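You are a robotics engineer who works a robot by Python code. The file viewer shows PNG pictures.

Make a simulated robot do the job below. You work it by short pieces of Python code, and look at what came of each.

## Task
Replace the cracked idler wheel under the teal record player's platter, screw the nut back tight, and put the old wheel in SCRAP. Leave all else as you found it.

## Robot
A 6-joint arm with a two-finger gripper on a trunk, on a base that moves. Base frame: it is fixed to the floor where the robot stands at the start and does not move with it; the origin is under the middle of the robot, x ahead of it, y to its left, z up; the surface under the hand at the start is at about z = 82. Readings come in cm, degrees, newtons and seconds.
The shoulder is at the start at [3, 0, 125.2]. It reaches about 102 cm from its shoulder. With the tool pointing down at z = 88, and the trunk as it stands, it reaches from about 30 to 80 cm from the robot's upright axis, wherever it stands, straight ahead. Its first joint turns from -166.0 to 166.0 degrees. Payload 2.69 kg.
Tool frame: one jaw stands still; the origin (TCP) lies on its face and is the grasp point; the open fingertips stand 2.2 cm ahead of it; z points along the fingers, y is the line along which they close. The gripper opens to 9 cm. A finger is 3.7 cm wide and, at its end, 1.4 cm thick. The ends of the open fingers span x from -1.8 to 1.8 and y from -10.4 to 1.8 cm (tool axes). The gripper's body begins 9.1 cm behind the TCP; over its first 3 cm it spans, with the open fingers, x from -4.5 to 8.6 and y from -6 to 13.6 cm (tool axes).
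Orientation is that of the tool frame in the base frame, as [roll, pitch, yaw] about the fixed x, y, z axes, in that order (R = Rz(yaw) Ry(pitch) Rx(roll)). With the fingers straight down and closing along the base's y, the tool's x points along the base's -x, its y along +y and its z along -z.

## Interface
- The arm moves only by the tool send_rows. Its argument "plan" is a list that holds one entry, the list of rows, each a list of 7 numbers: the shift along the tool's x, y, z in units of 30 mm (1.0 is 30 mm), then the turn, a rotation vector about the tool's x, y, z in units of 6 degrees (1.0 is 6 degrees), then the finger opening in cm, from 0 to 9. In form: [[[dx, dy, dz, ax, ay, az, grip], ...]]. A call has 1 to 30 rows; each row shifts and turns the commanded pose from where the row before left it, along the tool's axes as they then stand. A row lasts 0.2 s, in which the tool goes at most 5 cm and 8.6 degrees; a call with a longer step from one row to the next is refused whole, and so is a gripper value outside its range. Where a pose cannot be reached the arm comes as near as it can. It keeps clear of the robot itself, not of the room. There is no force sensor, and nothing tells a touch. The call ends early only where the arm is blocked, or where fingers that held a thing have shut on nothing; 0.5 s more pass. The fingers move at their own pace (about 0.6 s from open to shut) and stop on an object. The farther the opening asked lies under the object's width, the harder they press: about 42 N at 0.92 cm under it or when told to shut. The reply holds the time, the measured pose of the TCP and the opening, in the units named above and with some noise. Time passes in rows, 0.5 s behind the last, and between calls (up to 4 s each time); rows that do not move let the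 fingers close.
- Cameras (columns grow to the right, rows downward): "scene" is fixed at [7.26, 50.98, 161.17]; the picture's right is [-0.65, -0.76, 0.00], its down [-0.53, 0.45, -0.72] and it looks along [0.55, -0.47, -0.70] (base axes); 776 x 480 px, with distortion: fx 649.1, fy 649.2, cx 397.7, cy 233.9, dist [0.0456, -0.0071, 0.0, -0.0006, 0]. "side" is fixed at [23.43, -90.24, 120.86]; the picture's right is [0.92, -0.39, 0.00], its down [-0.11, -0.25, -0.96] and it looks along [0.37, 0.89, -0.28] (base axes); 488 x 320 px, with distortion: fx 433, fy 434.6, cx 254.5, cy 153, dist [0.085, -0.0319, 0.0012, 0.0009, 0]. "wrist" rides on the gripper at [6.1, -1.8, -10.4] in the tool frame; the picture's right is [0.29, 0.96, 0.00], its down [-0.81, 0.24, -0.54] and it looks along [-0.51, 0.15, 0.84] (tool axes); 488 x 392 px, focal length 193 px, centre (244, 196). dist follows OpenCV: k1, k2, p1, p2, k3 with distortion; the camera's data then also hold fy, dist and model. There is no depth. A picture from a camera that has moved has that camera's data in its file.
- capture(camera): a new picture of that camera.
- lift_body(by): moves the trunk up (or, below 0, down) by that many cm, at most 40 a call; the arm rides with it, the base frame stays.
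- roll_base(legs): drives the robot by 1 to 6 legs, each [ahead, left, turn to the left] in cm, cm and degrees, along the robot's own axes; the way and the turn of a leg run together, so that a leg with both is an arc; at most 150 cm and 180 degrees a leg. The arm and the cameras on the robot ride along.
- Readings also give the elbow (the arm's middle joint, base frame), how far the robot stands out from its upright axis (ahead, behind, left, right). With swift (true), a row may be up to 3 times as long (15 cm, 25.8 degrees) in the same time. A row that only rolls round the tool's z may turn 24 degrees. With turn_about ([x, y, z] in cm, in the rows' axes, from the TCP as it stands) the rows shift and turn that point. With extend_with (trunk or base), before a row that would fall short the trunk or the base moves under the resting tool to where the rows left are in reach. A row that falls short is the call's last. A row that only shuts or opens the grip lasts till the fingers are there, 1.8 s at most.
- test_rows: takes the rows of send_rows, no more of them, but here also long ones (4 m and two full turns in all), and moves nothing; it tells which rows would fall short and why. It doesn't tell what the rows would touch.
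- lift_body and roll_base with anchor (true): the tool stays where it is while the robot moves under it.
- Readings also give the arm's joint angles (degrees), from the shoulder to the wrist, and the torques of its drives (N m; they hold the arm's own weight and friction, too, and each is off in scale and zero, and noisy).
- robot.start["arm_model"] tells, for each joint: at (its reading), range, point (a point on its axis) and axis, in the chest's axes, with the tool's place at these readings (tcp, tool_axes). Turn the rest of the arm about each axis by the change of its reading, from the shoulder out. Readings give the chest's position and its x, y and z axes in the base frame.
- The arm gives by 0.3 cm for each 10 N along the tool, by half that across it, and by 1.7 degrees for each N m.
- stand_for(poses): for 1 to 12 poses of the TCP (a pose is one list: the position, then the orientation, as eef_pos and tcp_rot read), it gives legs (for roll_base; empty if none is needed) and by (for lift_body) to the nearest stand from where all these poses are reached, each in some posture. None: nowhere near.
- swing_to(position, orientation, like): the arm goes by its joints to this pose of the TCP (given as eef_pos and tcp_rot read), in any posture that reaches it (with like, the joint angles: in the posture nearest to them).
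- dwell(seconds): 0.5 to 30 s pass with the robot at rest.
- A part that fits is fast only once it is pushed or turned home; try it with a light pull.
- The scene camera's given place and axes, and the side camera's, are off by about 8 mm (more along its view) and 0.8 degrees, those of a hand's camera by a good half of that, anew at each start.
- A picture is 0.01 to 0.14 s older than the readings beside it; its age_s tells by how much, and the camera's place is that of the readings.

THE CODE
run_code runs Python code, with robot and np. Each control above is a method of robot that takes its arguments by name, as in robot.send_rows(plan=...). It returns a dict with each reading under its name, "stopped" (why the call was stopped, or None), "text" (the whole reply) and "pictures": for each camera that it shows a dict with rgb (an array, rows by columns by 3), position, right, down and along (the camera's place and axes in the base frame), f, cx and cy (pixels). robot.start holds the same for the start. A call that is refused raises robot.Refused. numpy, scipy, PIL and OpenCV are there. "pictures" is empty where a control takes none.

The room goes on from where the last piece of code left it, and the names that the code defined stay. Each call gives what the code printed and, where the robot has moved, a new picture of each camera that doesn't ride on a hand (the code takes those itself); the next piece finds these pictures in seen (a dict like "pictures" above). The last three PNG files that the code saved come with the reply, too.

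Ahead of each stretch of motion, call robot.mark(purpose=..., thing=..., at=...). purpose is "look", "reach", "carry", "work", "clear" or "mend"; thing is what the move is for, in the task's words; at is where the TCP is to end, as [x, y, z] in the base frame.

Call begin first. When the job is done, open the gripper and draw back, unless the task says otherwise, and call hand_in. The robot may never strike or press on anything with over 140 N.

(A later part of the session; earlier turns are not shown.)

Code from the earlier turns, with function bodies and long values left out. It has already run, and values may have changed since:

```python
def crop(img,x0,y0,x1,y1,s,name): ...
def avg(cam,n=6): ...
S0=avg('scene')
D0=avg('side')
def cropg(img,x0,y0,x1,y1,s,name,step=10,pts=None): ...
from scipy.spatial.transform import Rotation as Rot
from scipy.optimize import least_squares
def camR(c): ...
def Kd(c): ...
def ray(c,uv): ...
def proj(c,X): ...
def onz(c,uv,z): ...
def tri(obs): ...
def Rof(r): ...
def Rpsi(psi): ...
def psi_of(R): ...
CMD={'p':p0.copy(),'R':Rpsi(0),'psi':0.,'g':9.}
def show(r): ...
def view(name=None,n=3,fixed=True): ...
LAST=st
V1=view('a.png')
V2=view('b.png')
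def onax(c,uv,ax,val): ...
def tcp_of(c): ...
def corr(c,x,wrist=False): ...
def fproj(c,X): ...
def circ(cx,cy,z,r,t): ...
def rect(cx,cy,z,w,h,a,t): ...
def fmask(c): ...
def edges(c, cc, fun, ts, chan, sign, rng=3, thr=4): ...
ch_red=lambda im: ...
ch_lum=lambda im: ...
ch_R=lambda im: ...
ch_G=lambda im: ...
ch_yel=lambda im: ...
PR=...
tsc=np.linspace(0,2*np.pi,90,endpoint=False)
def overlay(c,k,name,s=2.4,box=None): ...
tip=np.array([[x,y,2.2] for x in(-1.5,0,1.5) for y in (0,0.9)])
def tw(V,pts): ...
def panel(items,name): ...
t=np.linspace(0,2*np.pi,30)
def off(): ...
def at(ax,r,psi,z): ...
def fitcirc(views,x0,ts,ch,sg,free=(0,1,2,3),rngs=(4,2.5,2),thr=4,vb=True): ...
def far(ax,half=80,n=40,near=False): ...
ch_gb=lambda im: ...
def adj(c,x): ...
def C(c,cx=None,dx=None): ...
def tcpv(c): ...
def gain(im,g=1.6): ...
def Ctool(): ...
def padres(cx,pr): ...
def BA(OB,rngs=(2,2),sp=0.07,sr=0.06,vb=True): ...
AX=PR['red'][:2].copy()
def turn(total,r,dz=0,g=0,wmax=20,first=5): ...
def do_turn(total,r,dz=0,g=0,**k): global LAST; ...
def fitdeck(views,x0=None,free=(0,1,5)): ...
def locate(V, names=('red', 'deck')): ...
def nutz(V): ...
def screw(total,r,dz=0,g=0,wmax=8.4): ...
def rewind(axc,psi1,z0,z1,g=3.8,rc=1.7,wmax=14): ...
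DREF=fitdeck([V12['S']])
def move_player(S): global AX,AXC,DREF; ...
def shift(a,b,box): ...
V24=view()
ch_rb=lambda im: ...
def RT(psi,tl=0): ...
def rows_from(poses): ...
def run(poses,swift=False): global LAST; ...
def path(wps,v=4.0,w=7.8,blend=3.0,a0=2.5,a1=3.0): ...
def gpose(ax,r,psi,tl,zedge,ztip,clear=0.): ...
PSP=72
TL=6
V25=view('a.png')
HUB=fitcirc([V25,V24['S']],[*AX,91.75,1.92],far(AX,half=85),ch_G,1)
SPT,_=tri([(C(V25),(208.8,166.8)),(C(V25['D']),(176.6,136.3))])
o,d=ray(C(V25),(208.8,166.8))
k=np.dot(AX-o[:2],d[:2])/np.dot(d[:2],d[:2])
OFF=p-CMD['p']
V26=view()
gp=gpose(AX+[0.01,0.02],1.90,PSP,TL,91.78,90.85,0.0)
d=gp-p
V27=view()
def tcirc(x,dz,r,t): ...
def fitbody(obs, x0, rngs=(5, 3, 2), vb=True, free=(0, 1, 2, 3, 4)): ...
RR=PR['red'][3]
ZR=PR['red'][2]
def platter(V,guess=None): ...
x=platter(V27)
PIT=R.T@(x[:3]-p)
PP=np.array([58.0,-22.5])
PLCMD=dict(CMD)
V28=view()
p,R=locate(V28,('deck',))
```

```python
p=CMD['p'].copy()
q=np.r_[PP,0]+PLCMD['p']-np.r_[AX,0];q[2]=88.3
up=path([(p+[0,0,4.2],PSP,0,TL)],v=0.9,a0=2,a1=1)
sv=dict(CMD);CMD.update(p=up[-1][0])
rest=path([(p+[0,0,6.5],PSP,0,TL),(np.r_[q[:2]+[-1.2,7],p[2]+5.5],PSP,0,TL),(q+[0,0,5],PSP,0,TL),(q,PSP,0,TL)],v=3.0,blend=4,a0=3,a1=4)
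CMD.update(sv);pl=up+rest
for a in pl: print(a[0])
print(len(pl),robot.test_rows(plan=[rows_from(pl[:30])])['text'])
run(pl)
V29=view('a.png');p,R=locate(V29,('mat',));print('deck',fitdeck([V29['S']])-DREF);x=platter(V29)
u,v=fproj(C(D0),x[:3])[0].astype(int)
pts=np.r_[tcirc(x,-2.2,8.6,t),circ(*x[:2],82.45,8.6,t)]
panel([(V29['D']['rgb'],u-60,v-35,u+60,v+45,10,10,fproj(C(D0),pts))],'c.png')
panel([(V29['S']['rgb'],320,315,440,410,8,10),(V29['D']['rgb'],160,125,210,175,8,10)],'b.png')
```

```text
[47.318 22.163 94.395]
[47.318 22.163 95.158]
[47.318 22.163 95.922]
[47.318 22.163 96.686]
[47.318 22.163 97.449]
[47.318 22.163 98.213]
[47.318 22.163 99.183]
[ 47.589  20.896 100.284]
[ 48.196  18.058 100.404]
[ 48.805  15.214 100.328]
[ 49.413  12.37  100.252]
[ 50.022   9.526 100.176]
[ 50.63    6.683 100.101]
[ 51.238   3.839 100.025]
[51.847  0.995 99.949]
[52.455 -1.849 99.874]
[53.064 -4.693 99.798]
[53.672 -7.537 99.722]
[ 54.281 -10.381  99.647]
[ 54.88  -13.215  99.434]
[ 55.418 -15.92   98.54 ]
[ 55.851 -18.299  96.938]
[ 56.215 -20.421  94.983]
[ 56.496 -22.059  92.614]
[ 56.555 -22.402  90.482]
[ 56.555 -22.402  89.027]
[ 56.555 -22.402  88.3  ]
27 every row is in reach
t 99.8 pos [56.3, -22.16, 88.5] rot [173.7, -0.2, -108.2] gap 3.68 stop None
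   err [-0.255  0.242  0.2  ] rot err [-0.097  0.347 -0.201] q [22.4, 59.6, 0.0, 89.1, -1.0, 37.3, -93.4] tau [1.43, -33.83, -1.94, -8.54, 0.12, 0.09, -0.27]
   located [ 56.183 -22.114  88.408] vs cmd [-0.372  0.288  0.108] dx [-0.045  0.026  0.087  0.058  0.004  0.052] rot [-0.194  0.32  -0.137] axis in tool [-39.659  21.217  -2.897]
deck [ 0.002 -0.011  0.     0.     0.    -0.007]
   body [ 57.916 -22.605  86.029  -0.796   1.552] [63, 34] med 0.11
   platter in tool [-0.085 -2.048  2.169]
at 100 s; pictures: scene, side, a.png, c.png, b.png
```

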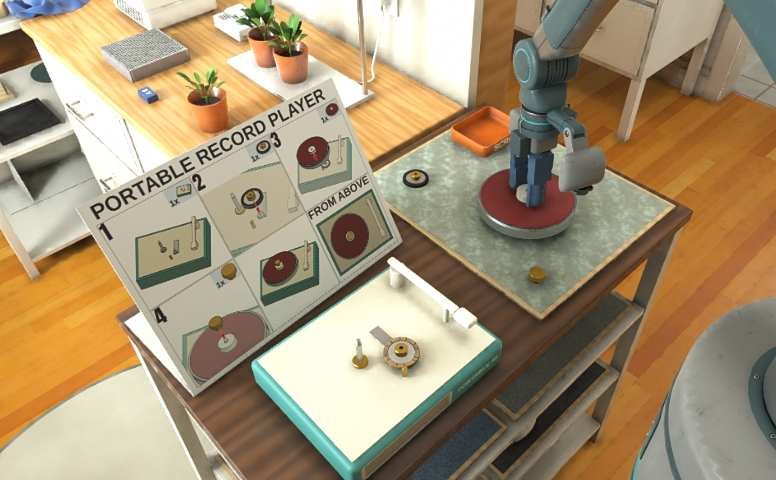

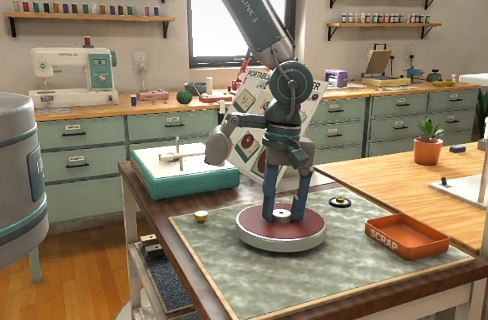

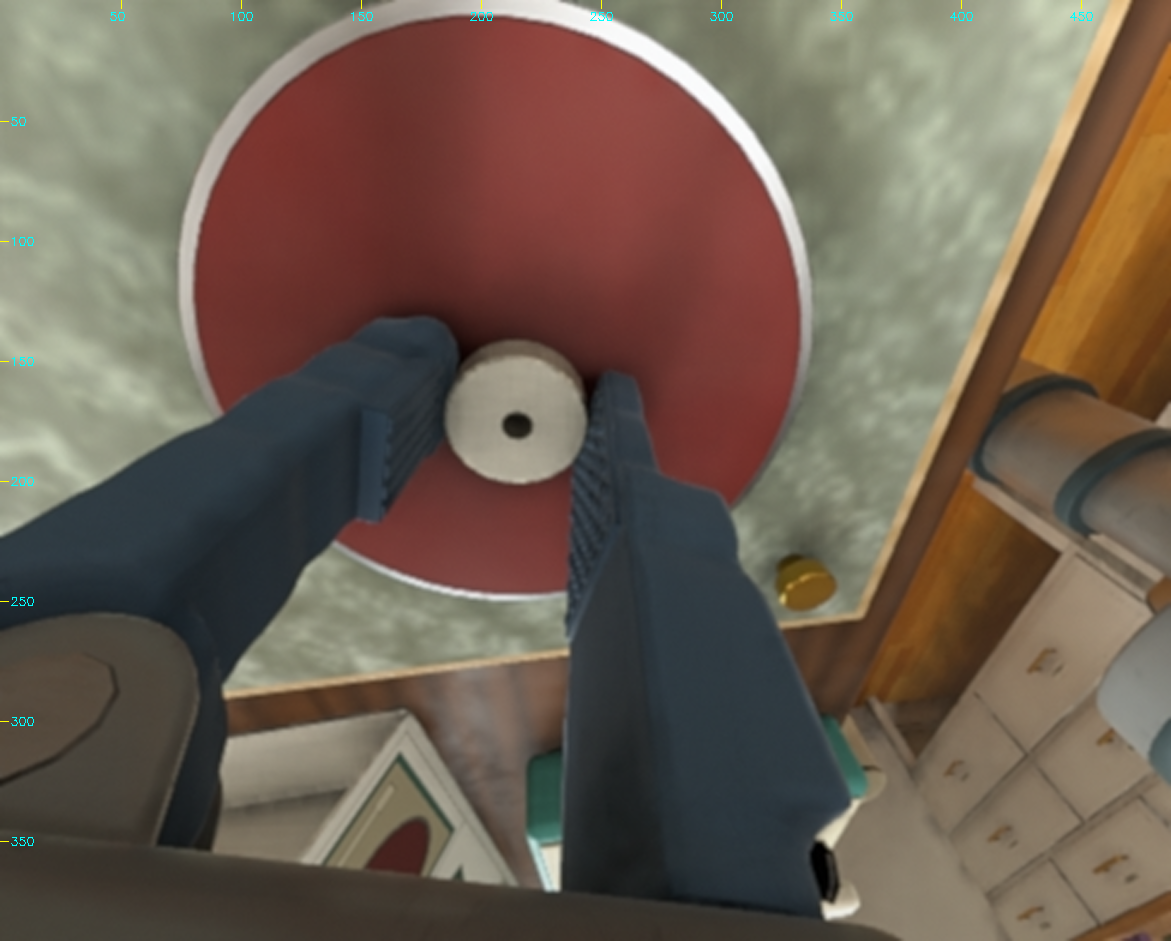

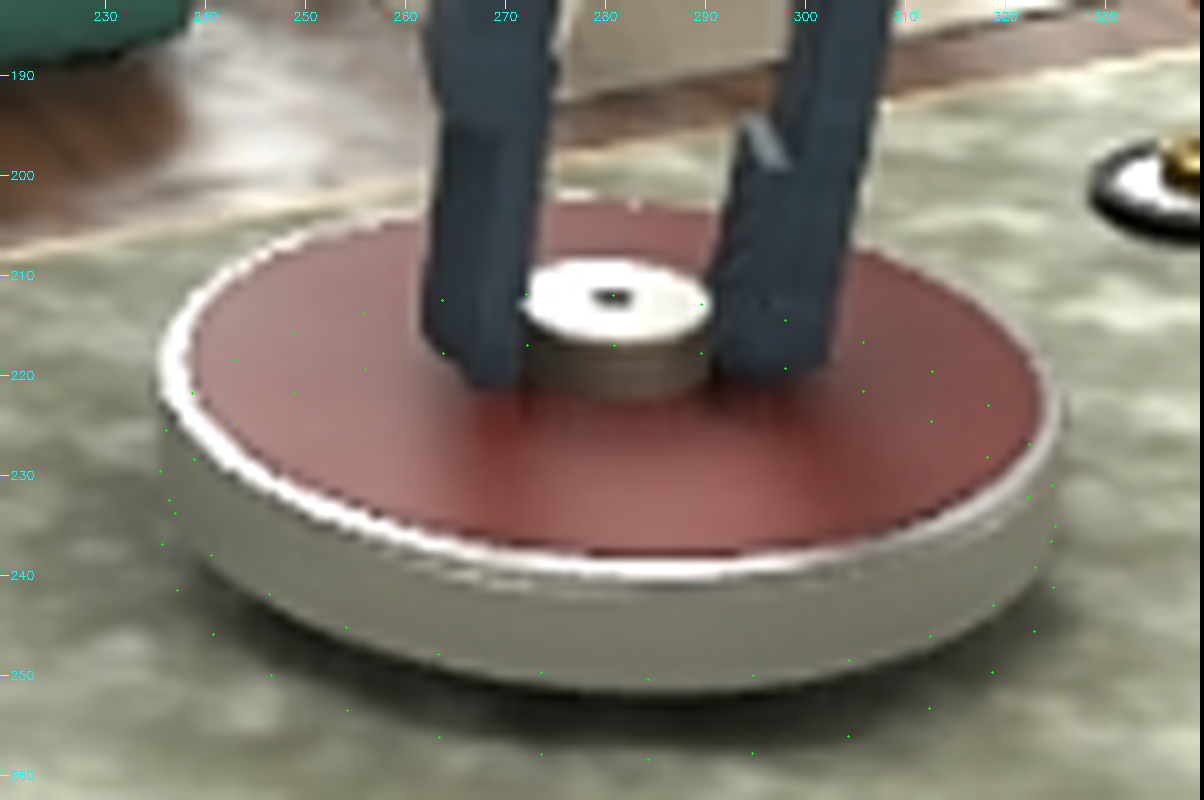

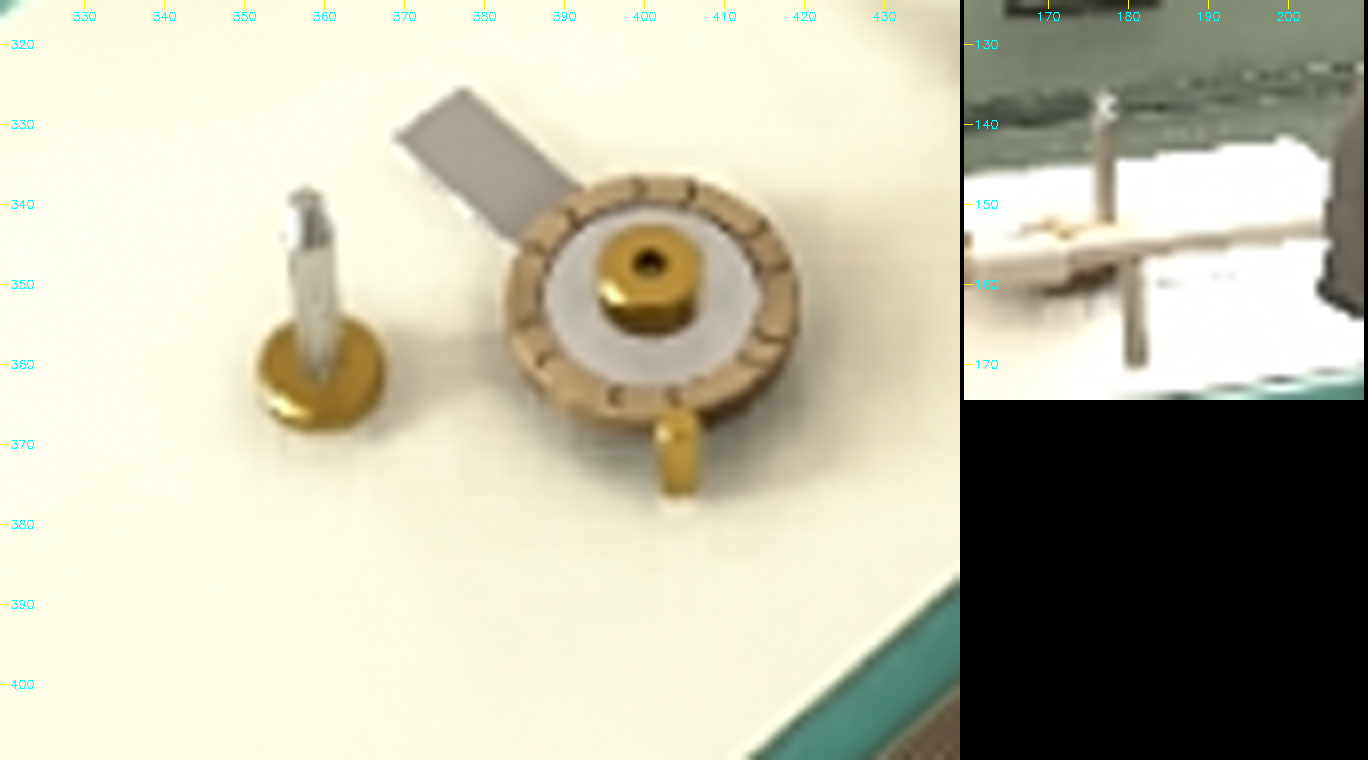

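```python
c0=CMD['p']+CMD['R']@PIT
pl=[]
for dz,tl in ((0.45,5.4),(0.85,4.9),(1.1,4.9),(1.2,4.9)):
    pl.append((c0-[0,0,dz]-RT(PSP,tl)@PIT,PSP,0,tl))
run(pl)
V30=view();p,R=locate(V30,('mat',));x=platter(V30)
S=V30['S']
# old wheel from the scene picture
for z in (88.6,89.0,89.4): print(z,onz(C(S),(400.8,351.3),z),onz(C(S),(404.1,368.5),z))
print('motor foot',onz(C(S),(404.3,374.8),87.63),'spindle foot',onz(C(S),(359.7,360.3),88.0))
panel([(V30['D']['rgb'],150,140,195,172,20,5)],'c.png')
```

```text
t 101.0 pos [56.45, -22.2, 87.4] rot [174.9, 0.2, -108.1] gap 3.68 stop None
   err [-0.062  0.189  0.335] rot err [ 0.252  0.128 -0.1  ] q [22.5, 60.5, 0.0, 89.4, -0.3, 35.0, -94.2] tau [1.64, -33.09, -1.78, -8.18, -0.02, -0.11, -0.19]
   located [ 56.321 -22.249  87.363] vs cmd [-0.191  0.139  0.298] dx [ 0.001 -0.03  -0.047  0.003  0.086 -0.041] rot [0.107 0.141 0.   ] axis in tool [-39.826  21.302  -4.131]
   body [ 58.111 -22.735  85.018  -0.503   0.308] [64, 35] med 0.1
   platter in tool [-0.088 -2.052  2.172]
88.6 [45.968 17.123 88.6  ] [43.58  18.605 88.6  ]
89.0 [45.748 17.306 89.   ] [43.373 18.78  89.   ]
89.4 [45.527 17.489 89.4  ] [43.165 18.955 89.4  ]
motor foot [43.314 18.815 87.63 ] spindle foot [48.885 22.018 88.   ]
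at 101 s; pictures: scene, side, c.png
```

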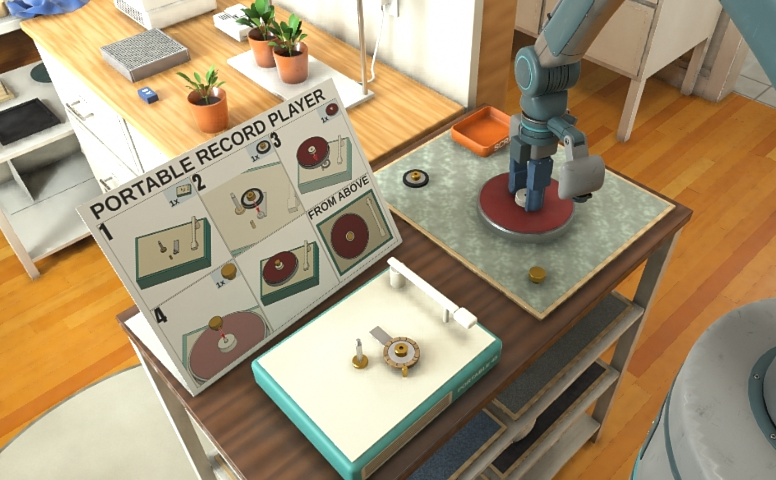

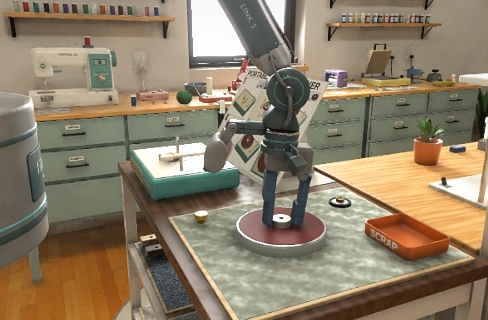

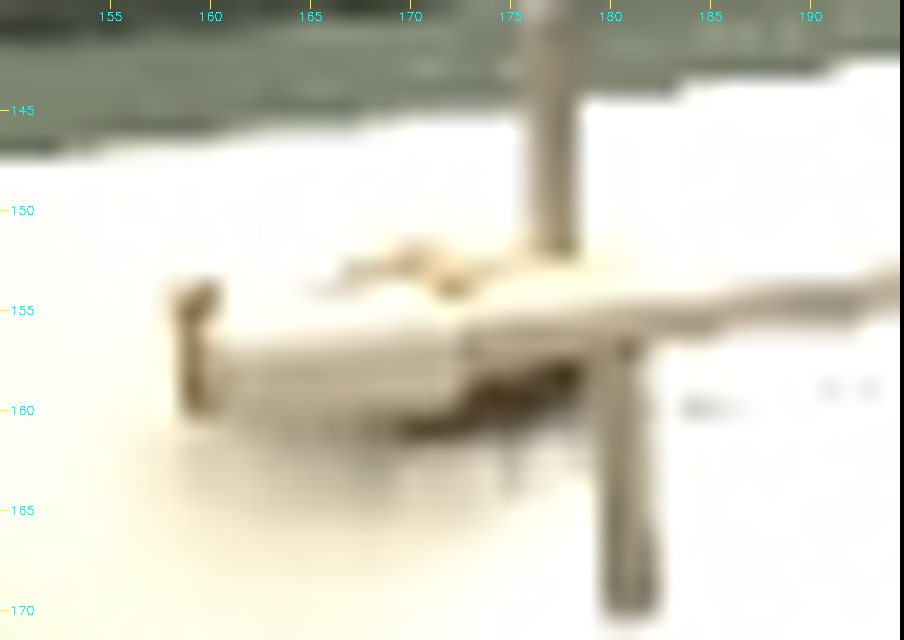

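```python
PLMAT=dict(CMD);PLX=x.copy()
def eul(R): return [float(a) for a in Rot.from_matrix(R).as_euler('xyz',degrees=True)]
WN=PR['wh'][:2].copy();print(PR['wh'])
for nm,uv in dict(a=(450.5,127),b=(488.5,105.5),c=(523,124),d=(485,147.5)).items(): print(nm,onz(C(S0),uv,85.2))
print(tri([(C(S0),(451.5,127)),(C(D0),(400.5,213))]),tri([(C(S0),(522,124)),(C(D0),(410,247))]))
for nm,c,z in (('new',WN,84.7),('tray',np.array([77.5,-32.]),85.2),('tray2',np.array([77,-31.]),85.2)):
    for psi in (-110,-60,-20,0,60,80,110,170):
        q=gpose(c,2.45,psi,6,z-1.5,z-2.2)
        r=robot.test_rows(plan=[rows_from([(q+[0,0,8],(psi+72)/2,5,6),(q,psi,5,6)])])
        print(nm,psi,q,r['text'][:300])
```

```text
[ 77.535 -13.76   83.224   1.833]
a [ 82.98  -28.223  85.2  ]
b [ 83.236 -39.616  85.2  ]
c [ 73.823 -39.867  85.2  ]
d [ 73.469 -28.406  85.2  ]
(array([ 82.338, -27.928,  85.496]), [0.15, 0.15]) (array([ 73.91 , -39.616,  85.329]), [0.05, 0.05])
new -110 [ 79.69  -14.544  84.688] every row is in reach
new -60 [ 79.521 -12.613  84.688] every row is in reach
new -20 [ 78.319 -11.605  84.688] every row is in reach
new 0 [ 77.535 -11.466  84.688] every row is in reach
new 60 [ 75.548 -12.613  84.688] every row is in reach
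new 80 [ 75.276 -13.362  84.688] every row is in reach
new 110 [ 75.379 -14.544  84.688] every row is in reach
new 170 [ 77.136 -16.019  84.688] would fall short: row 2 (row 2: joint 6 at its end (1 is at the shoulder); short by 0.5 cm and 4.0 degrees; no clear posture reaches the last pose from here; it does with the base 7.1 cm ahead and -7.1 to the left; it does with the tool turned by [-3.0, -15.0, 2.0] degrees about the base axes; with 
tray -110 [ 79.655 -32.784  85.188] would fall short: row 1, 2 (row 1: the arm is stretched; short by 6.4 cm and 23.0 degrees; no clear posture reaches the last pose from here; it does with the base 10.0 cm ahead and 0.0 to the left and the trunk moved by -15.0; it does with the tool turned by [-10.0, -28.0, 0.0] degrees about the bas
tray -60 [ 79.486 -30.853  85.188] would fall short: row 1, 2 (row 1: the arm is stretched; short by 6.2 cm and 16.0 degrees; no clear posture reaches the last pose from here; it does with the base 10.0 cm ahead and 0.0 to the left and the trunk moved by -15.0; it does with the tool turned by [-8.0, -29.0, -2.0] degrees about the bas
tray -20 [ 78.284 -29.845  85.188] would fall short: row 1, 2 (row 1: the arm is stretched; short by 5.1 cm and 10.0 degrees; no clear posture reaches the last pose from here; it does with the base 10.0 cm ahead and 0.0 to the left and the trunk moved by -15.0; it does with the tool turned by [-10.0, -28.0, -3.0] degrees about the ba
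tray 0 [ 77.5   -29.706  85.188] would fall short: row 1, 2 (row 1: the arm is stretched; short by 4.5 cm and 7.0 degrees; no clear posture reaches the last pose from here; it does with the base 10.0 cm ahead and 0.0 to the left and the trunk moved by -15.0; it does with the tool turned by [0.0, -30.0, -3.0] degrees about the base 
tray 60 [ 75.514 -30.853  85.188] would fall short: row 1, 2 (row 1: the arm is stretched; short by 3.3 cm and 1.0 degrees; no clear posture reaches the last pose from here; it does with the base 10.0 cm ahead and 0.0 to the left and the trunk moved by -15.0; it does with the tool turned by [-15.0, -26.0, 0.0] degrees about the base
tray 80 [ 75.241 -31.602  85.188] would fall short: row 1, 2 (row 1: the arm is stretched; short by 3.3 cm and 1.0 degrees; no clear posture reaches the last pose from here; it does with the base 10.0 cm ahead and 0.0 to the left and the trunk moved by -15.0; it does with the tool turned by [-5.0, -30.0, 0.0] degrees about the base 
tray 110 [ 75.345 -32.784  85.188] would fall short: row 1, 2 (row 1: the arm is stretched; short by 3.8 cm and 3.0 degrees; no clear posture reaches the last pose from here; it does with the base 10.0 cm ahead and 0.0 to the left and the trunk moved by -15.0; it does with the tool turned by [-13.0, -27.0, 2.0] degrees about the base
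tray 170 [ 77.102 -34.259  85.188] would fall short: row 1, 2 (row 1: the arm is stretched; short by 5.5 cm and 11.0 degrees; no clear posture reaches the last pose from here; it does with the base 10.0 cm ahead and 0.0 to the left and the trunk moved by -15.0; it does with the tool turned by [-5.0, -29.0, 3.0] degrees about the base
tray2 -110 [ 79.155 -31.784  85.188] would fall short: row 1, 2 (row 1: the arm is stretched; short by 5.4 cm and 20.0 degrees; no clear posture reaches the last pose from here; it does with the base 10.0 cm ahead and 0.0 to the left; it does with the tool turned by [-10.0, -28.0, 0.0] degrees about the base axes; with extend_with the 
tray2 -60 [ 78.986 -29.853  85.188] would fall short: row 1, 2 (row 1: the arm is stretched; short by 5.3 cm and 14.0 degrees; no clear posture reaches the last pose from here; it does with the base 10.0 cm ahead and 0.0 to the left; it does with the tool turned by [-8.0, -29.0, -2.0] degrees about the base axes; with extend_with the 
tray2 -20 [ 77.784 -28.845  85.188] would fall short: row 1, 2 (row 1: the arm is stretched; short by 4.3 cm and 9.0 degrees; no clear posture reaches the last pose from here; it does with the base 10.0 cm ahead and 0.0 to the left; it does with the tool turned by [-10.0, -28.0, -3.0] degrees about the base axes; with extend_with the 
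tray2 0 [ 77.    -28.706  85.188] would fall short: row 1, 2 (row 1: the arm is stretched; short by 3.6 cm and 5.0 degrees; no clear posture reaches the last pose from here; it does with the base 10.0 cm ahead and 0.0 to the left; it does with the tool turned by [0.0, -30.0, -3.0] degrees about the base axes; with extend_with the ro
tray2 60 [ 75.014 -29.853  85.188] would fall short: row 1, 2 (row 1: the arm is stretched; short by 2.3 cm and 1.0 degrees; no clear posture reaches the last pose from here; it does with the base 10.0 cm ahead and 0.0 to the left; it does with the tool turned by [-15.0, -26.0, 0.0] degrees about the base axes; with extend_with the r
tray2 80 [ 74.741 -30.602  85.188] would fall short: row 1, 2 (row 1: the arm is stretched; short by 2.4 cm and 0.0 degrees; no clear posture reaches the last pose from here; it does with the base 10.0 cm ahead and 0.0 to the left; it does with the tool turned by [-5.0, -30.0, 0.0] degrees about the base axes; with extend_with the ro
tray2 110 [ 74.845 -31.784  85.188] would fall short: row 1, 2 (row 1: the arm is stretched; short by 2.8 cm and 2.0 degrees; no clear posture reaches the last pose from here; it does with the base 10.0 cm ahead and 0.0 to the left; it does with the tool turned by [-13.0, -27.0, 2.0] degrees about the base axes; with extend_with the r
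tray2 170 [ 76.602 -33.259  85.188] would fall short: row 1, 2 (row 1: the arm is stretched; short by 4.6 cm and 9.0 degrees; no clear posture reaches the last pose from here; it does with the base 10.0 cm ahead and 0.0 to the left; it does with the tool turned by [-5.0, -29.0, 3.0] degrees about the base axes; with extend_with the ro
at 101 s; pictures: scene, side
```

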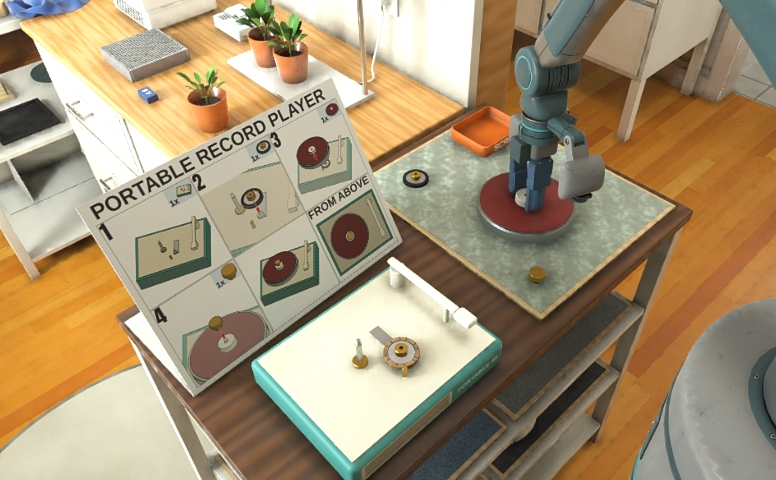

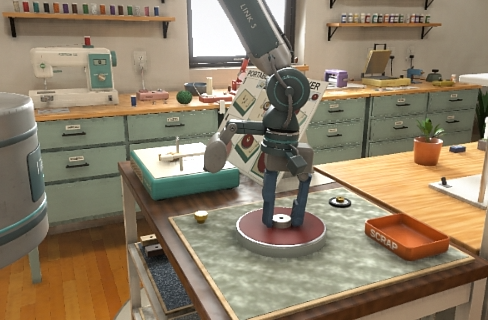

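```python
robot.mark(purpose='clear',thing='the platter',at=[56.0,-22.1,93.0])
p=CMD['p'].copy();y=Rpsi(PSP)[:,1]
run([(p-[0,0,0.06],PSP,0,4.9),(p-[0,0,0.06],PSP,4.7,4.9)])
WO=np.array([45.85,17.2]);PSW=0
OFF=np.array([-0.2,0.4,0.1])
gp=gpose(WO,2.45,PSW,TL,88.7,88.0,0.35)
robot.mark(purpose='reach',thing='the cracked idler wheel',at=[float(a) for a in gp.round(1)])
q=gp-OFF;q[2]=95.5
p=CMD['p']+y*0.35+[0,0,0.25]
sv=dict(CMD);CMD.update(p=p,g=5.0)
pl=[(p,PSP,5.0,4.9)]+path([(p+[0,0,5],PSP,5.0,4.9),(np.array([51.5,-3,98.]),38,5.6,5.5),(q+[0,0,2.5],PSW,6.0,TL),(q,PSW,6.0,TL)],v=3.5,blend=3,a0=3.5)
CMD.update(sv)
print(len(pl),robot.test_rows(plan=[rows_from(pl)])['text'])
run(pl)
V31=view('a.png');print('deck',fitdeck([V31['S']])-DREF);p,R=locate(V31,('deck',))
print('want',gp,'is',p)
panel([(V31['rgb'],150,80,290,200,8,10)],'c.png')
```

```text
t 101.7 pos [56.5, -22.24, 87.42] rot [175.1, 0.3, -108.1] gap 4.66 stop None
   err [-0.012  0.149  0.415] rot err [ 0.285 -0.093 -0.1  ] q [22.5, 60.6, 0.0, 89.2, -0.3, 34.9, -94.2] tau [1.6, -29.59, -1.95, -7.31, 0.09, -0.28, -0.2]
18 every row is in reach
t 106.5 pos [45.84, 19.53, 95.55] rot [173.8, -0.2, -180.0] gap 5.91 stop None
   err [-0.21   0.086  0.05 ] rot err [ 0.2  0.2 -0. ] q [-21.6, 40.8, 0.0, 119.5, 18.6, 18.3, 3.9] tau [1.19, -25.4, -1.78, -6.93, 0.12, -0.09, -0.21]
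deck [ 0.001 -0.006  0.     0.     0.     0.006]
   located [45.859 19.756 95.583] vs cmd [-0.191  0.312  0.083] dx [-0.096  0.233 -0.029  0.051  0.043 -0.051] rot [0.221 0.182 0.05 ] axis in tool [-2.942  2.058  2.41 ]
want [45.85  19.844 90.188] is [45.859 19.756 95.583]
at 106 s; pictures: scene, side, a.png, c.png
```

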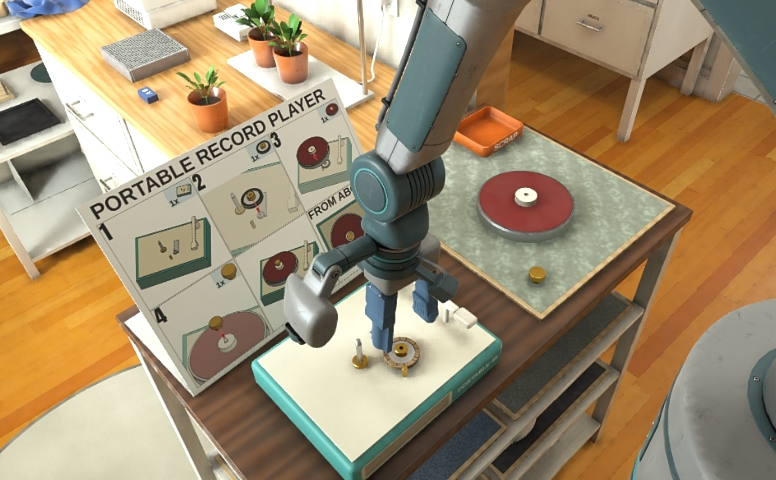

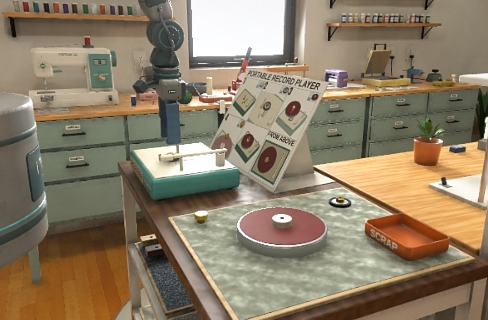

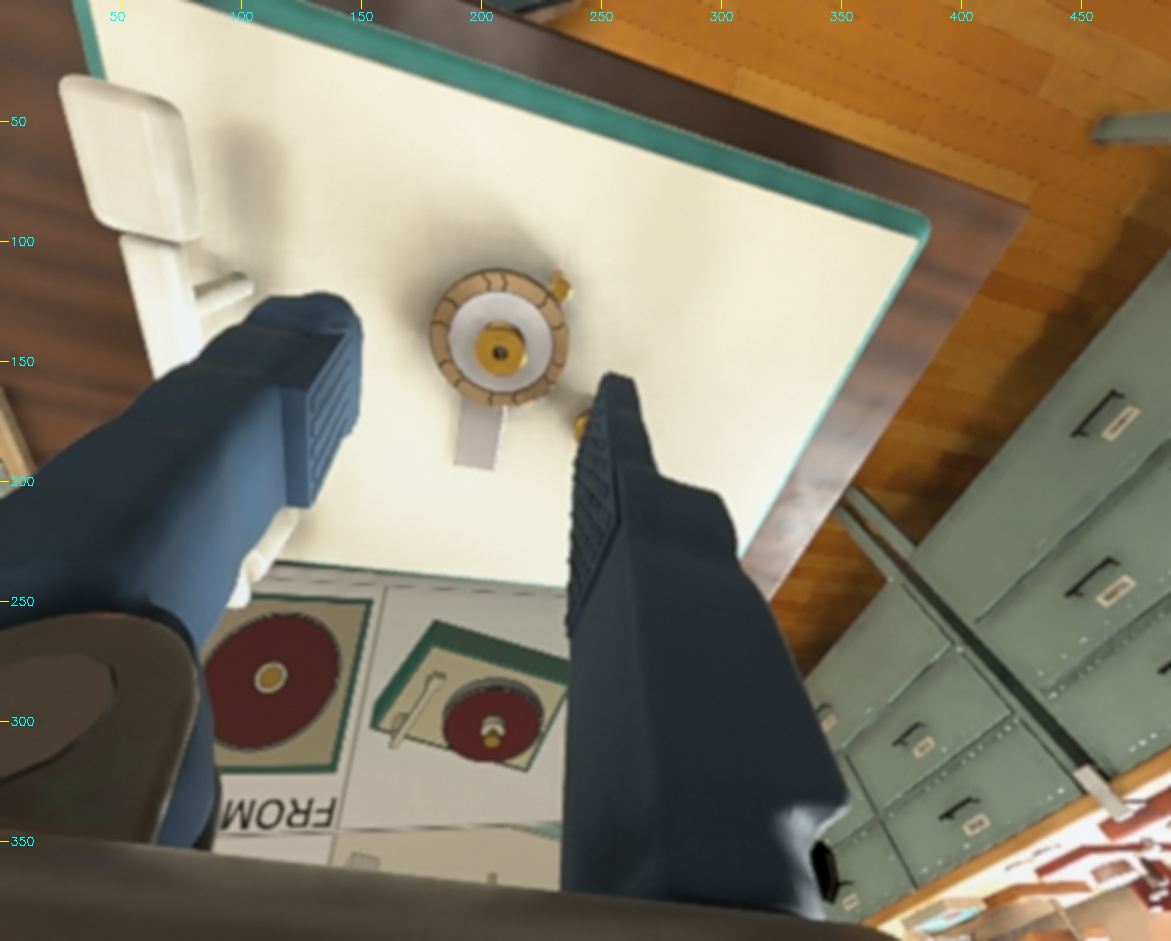

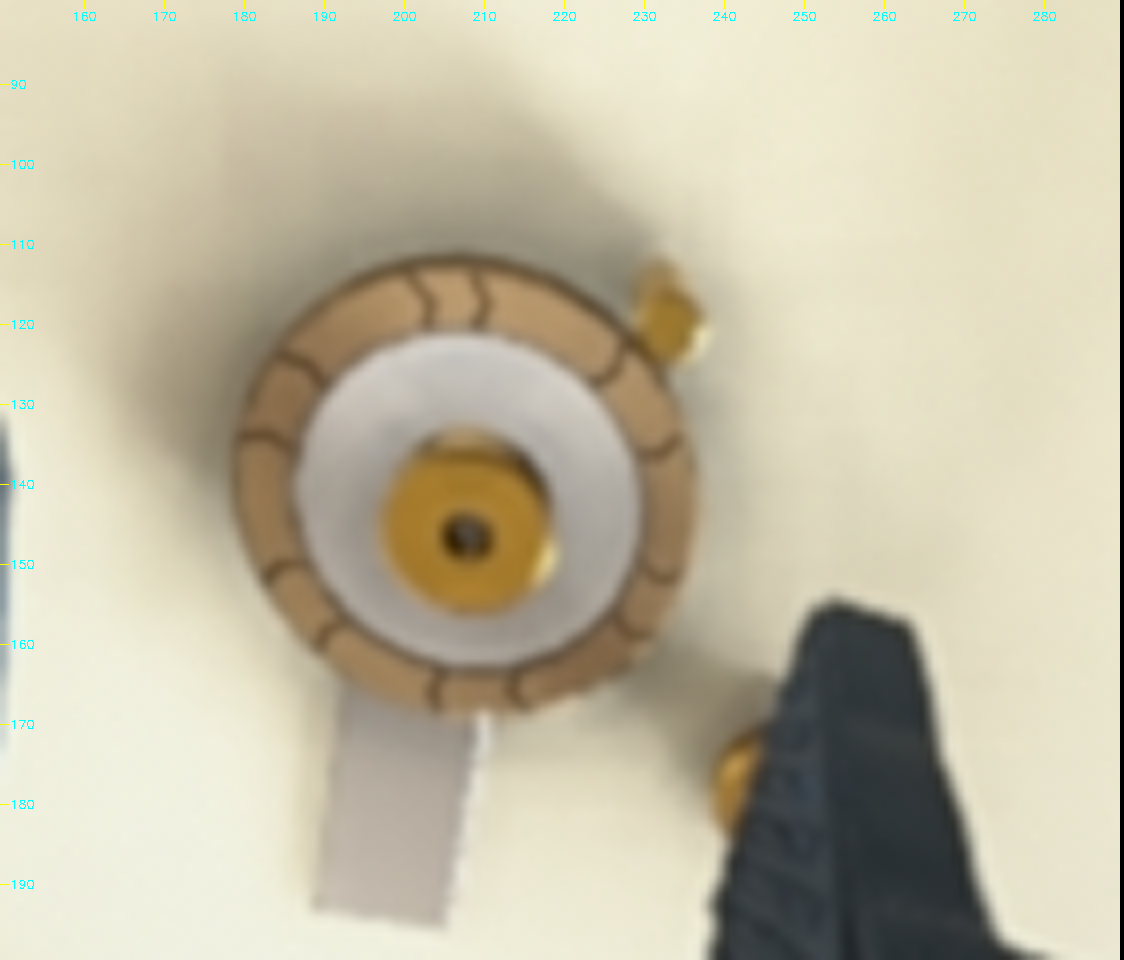

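```python
ch_B=lambda im:im[...,2]
S=V30['S']
WD=fitcirc([V31,S],[*WO,88.9,1.83],tsc,ch_B,1)
WHB=fitcirc([V31,S],[*WD[:2],89.7,0.9],far(WD,half=85),ch_B,-1)
WOUT=fitcirc([V31,S],[*WD[:2],88.8,2.45],far(WD,half=90),ch_B,-1)
WLOW=fitcirc([V31,S],[*WD[:2],88.3,2.45],far(WD,half=90,near=True),ch_B,-1)
print('hole',tri([(C(V31),(208,146.5)),(C(S),(400.5,347.3))]),'motor',tri([(C(V31),(233.7,120.3)),(C(S),(404.1,368.3))]))
fitcirc([V31],[*WD[:2],WHB[2],0.27],tsc,ch_R,-1,free=(0,1,3),rngs=(2,2))
print('bracket',tri([(C(V31),(188.5,193)),(C(S),(377.3,325.3))]))
print('new wheel')
fitcirc([V1,V2,S0,D0],[*WN,83.1,2.45],far(WN,half=90),ch_B,-1,rngs=(2,2))
fitcirc([V1,V2,S0,D0],[*WN,82.6,2.45],far(WN,half=90,near=True),ch_B,-1,rngs=(2,2))
print(tri([(C(S0),(415.1,173.5)),(C(D0),(339.7,197.2))]))
print('platter on mat',fitbody([(V31['S'],0,RR,tsc,ch_G,-1),(V31['D'],0,RR,tsc,ch_G,-1)],[*PLX[:3],0,0]))
```

```text
fit [45.818 17.21  88.789  1.837] [90, 90] med 0.1
fit [45.823 17.219 89.645  0.859] [40, 40] med 0.13
fit [45.844 17.179 88.768  2.504] [40, 39] med 0.12
fit [45.893 17.2   88.179  2.583] [39, 38] med 0.12
hole (array([45.832, 17.229, 89.716]), [0.04, 0.04]) motor (array([43.318, 18.817, 89.137]), [0.01, 0.01])
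fit [45.838 17.215 89.645  0.252] [90] med 0.09
bracket (array([52.209, 16.218, 87.538]), [0.0, 0.0])
new wheel
fit [ 77.523 -13.739  83.364   2.407] [40, 22, 40, 38] med 0.11
fit [ 77.576 -13.811  82.715   2.453] [40, 38, 40, 40] med 0.17
(array([ 77.547, -13.713,  84.15 ]), [0.01, 0.01])
   body [ 58.138 -22.76   84.901  -0.872  -0.48 ] [88, 90] med 0.31
platter on mat [ 58.138 -22.76   84.901  -0.872  -0.48 ]
at 106 s; pictures: none, as the robot has not moved
```

```python
WO=np.array([45.828,17.215]);TW=8
p,R=tcpv(V31);OFF=p-CMD['p']+[0,0,0.1]
gp=gpose(WO,2.5,PSW,TW,88.7,88.0,0.18)
run(path([(gp-OFF+[0,0.25,3.5],PSW,6.0,TW),(gp-OFF+[0,0.25,0.9],PSW,6.0,TW),(gp-OFF,PSW,6.0,TW)],v=1.3,blend=0.5,a0=2,a1=3))
V32=view('a.png');p,R=locate(V32,('deck',))
print('want',gp,'is',p)
x=fitcirc([V32],[*WO,WD[2],WD[3]],tsc,ch_B,1,free=(0,1))
panel([(V32['S']['rgb'],350,300,450,390,7,10),(V32['rgb'],140,110,280,230,5,10)],'c.png')
```

```text
t 108.0 pos [45.97, 19.61, 90.29] rot [172.4, 0.0, -179.8] gap 5.91 stop None
   err [-0.049  0.235  0.294] rot err [-0.4   -0.001  0.2  ] q [-20.9, 48.0, 0.0, 118.0, 32.6, 13.2, -11.2] tau [1.97, -23.18, -1.79, -4.36, 0.12, 0.0, -0.15]
   located [45.93  19.699 90.253] vs cmd [-0.089  0.324  0.257] dx [-0.063  0.037 -0.133 -0.023  0.031 -0.095] rot [-0.304  0.137  0.23 ] axis in tool [-2.865  2.756 -2.81 ]
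want [45.828 19.687 90.179] is [45.93  19.699 90.253]
fit [45.846 17.174 88.789  1.837] [90] med 0.31
at 108 s; pictures: scene, side, a.png, c.png
```

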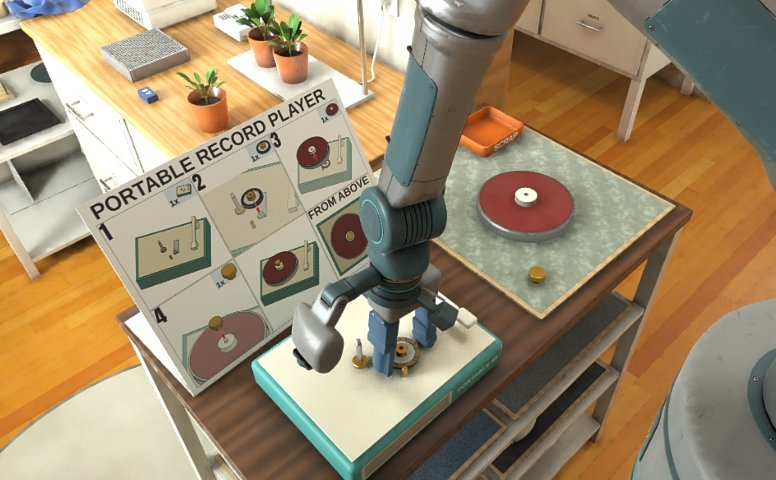

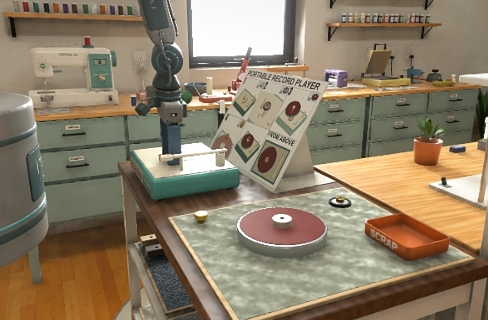

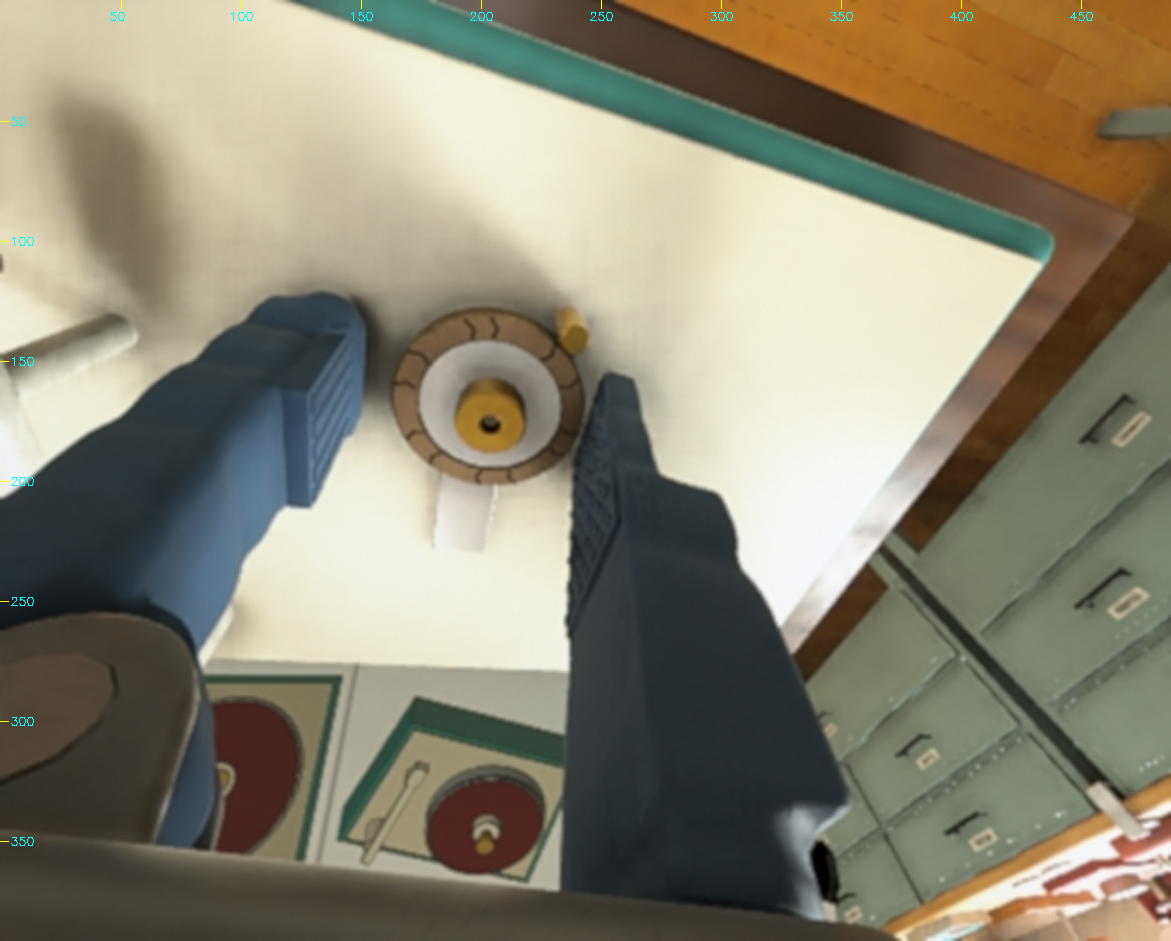

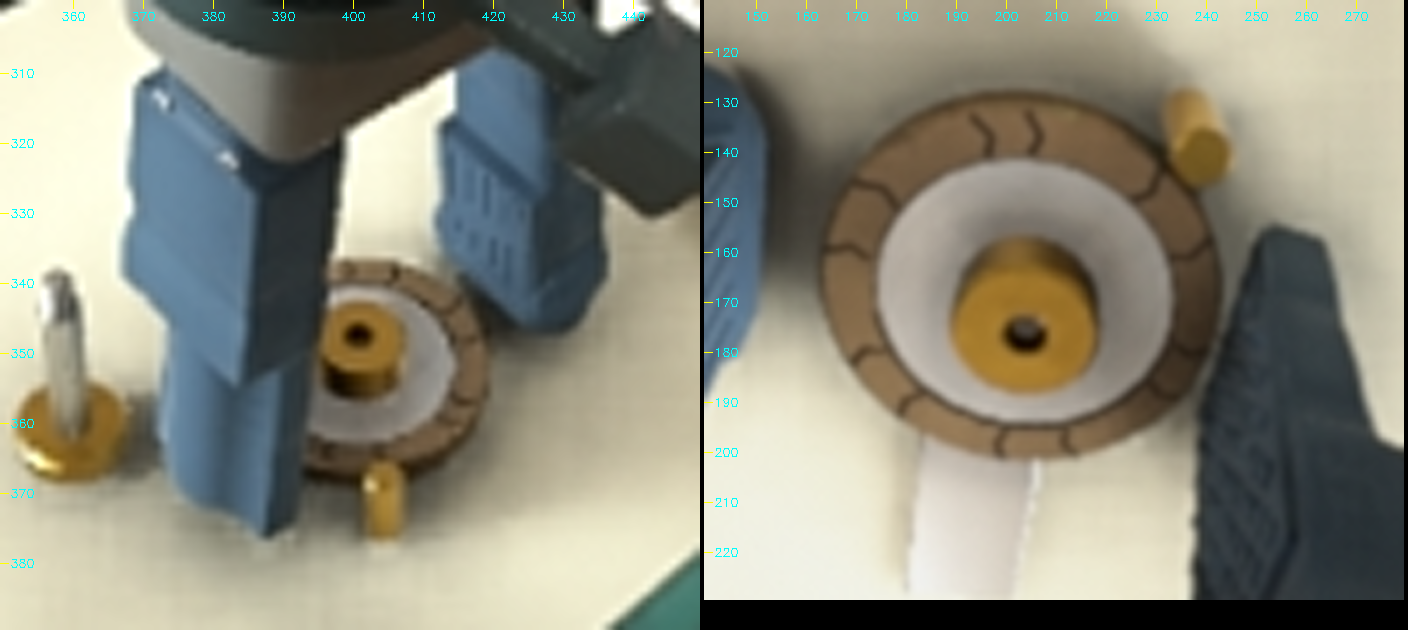

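```python
d=np.array([-0.09,-0.19,-0.08])
run([(CMD['p']+d,PSW,5.4,TW),(CMD['p']+d,PSW,0,TW)])
V33=view();p,R=locate(V33,('deck',))
def wheel(V,guess=None,scene=False):
    p,R=tcpv(V)
    g=p+R@WIT if guess is None else np.array(guess)
    ob=[(V,0,1.85,tsc,ch_B,1),(V,0.88,0.87,far(g,half=85),ch_B,-1),(V,0.9,0.25,tsc[::3],ch_R,-1)]
    if scene: ob+=[(V['S'],0,1.85,tsc,ch_B,1)]
    x=fitbody(ob,[*g,0,0],rngs=(4,2.5,2))
    print('   wheel in tool',R.T@(x[:3]-p));return x
x=wheel(V32,np.r_[WO,88.79]);x=wheel(V33,np.r_[WO,88.79]);WIT=R.T@(x[:3]-p)
WCMD=dict(CMD)
assert 4.4<LAST['finger_gap']<5.1
robot.mark(purpose='carry',thing='the cracked idler wheel',at=[77.0,-31.0,85.6])
p=CMD['p'].copy()
run([(p+[0,0,z],PSW,0,TW) for z in (0.2,0.5,0.9,1.4,1.9)])
V34=view('a.png');p,R=locate(V34,('deck',));print('deck',fitdeck([V34['S']])-DREF);wheel(V34)
panel([(V33['rgb'],140,110,280,230,4,10),(V34['rgb'],140,110,280,230,4,10),(V34['S']['rgb'],350,300,450,390,5,10)],'c.png')
```

```text
t 109.3 pos [45.81, 19.34, 90.28] rot [172.5, 0.1, -179.9] gap 4.82 stop None
   err [-0.119  0.155  0.364] rot err [-0.5 -0.1  0.1] q [-20.7, 47.9, 0.0, 118.3, 32.8, 12.9, -11.4] tau [1.11, -21.48, -1.81, -3.24, 0.31, 0.28, -0.23]
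   located [45.818 19.511 90.239] vs cmd [-0.11   0.326  0.323] dx [-0.028  0.131 -0.084  0.042  0.053 -0.051] rot [-0.569  0.021  0.178] axis in tool [-2.981  2.933 -2.807]
   body [45.836 17.18  88.825  0.254 -0.395] [90, 40, 30] med 0.09
   wheel in tool [ 0.101 -2.687  1.078]
   body [45.828 17.184 88.837 -0.575 -0.652] [90, 40, 30] med 0.11
   wheel in tool [-0.004 -2.489  1.089]
t 110.7 pos [45.89, 19.33, 91.95] rot [171.9, -0.1, -179.9] gap 4.82 stop None
   err [-0.039  0.145  0.134] rot err [0.1 0.1 0.1] q [-20.6, 45.6, 0.0, 119.0, 31.7, 14.6, -10.2] tau [0.94, -25.81, -1.86, -5.3, 0.11, 0.05, -0.18]
   located [45.787 19.618 91.925] vs cmd [-0.141  0.433  0.109] dx [ 0.007  0.122 -0.037  0.04   0.004 -0.039] rot [0.105 0.203 0.061] axis in tool [-3.003  2.629 -1.126]
deck [ 0.001 -0.005  0.     0.     0.     0.001]
   body [45.785 17.307 90.505  0.241 -0.221] [90, 40, 30] med 0.11
   wheel in tool [-0.    -2.488  1.079]
at 111 s; pictures: scene, side, a.png, c.png
```

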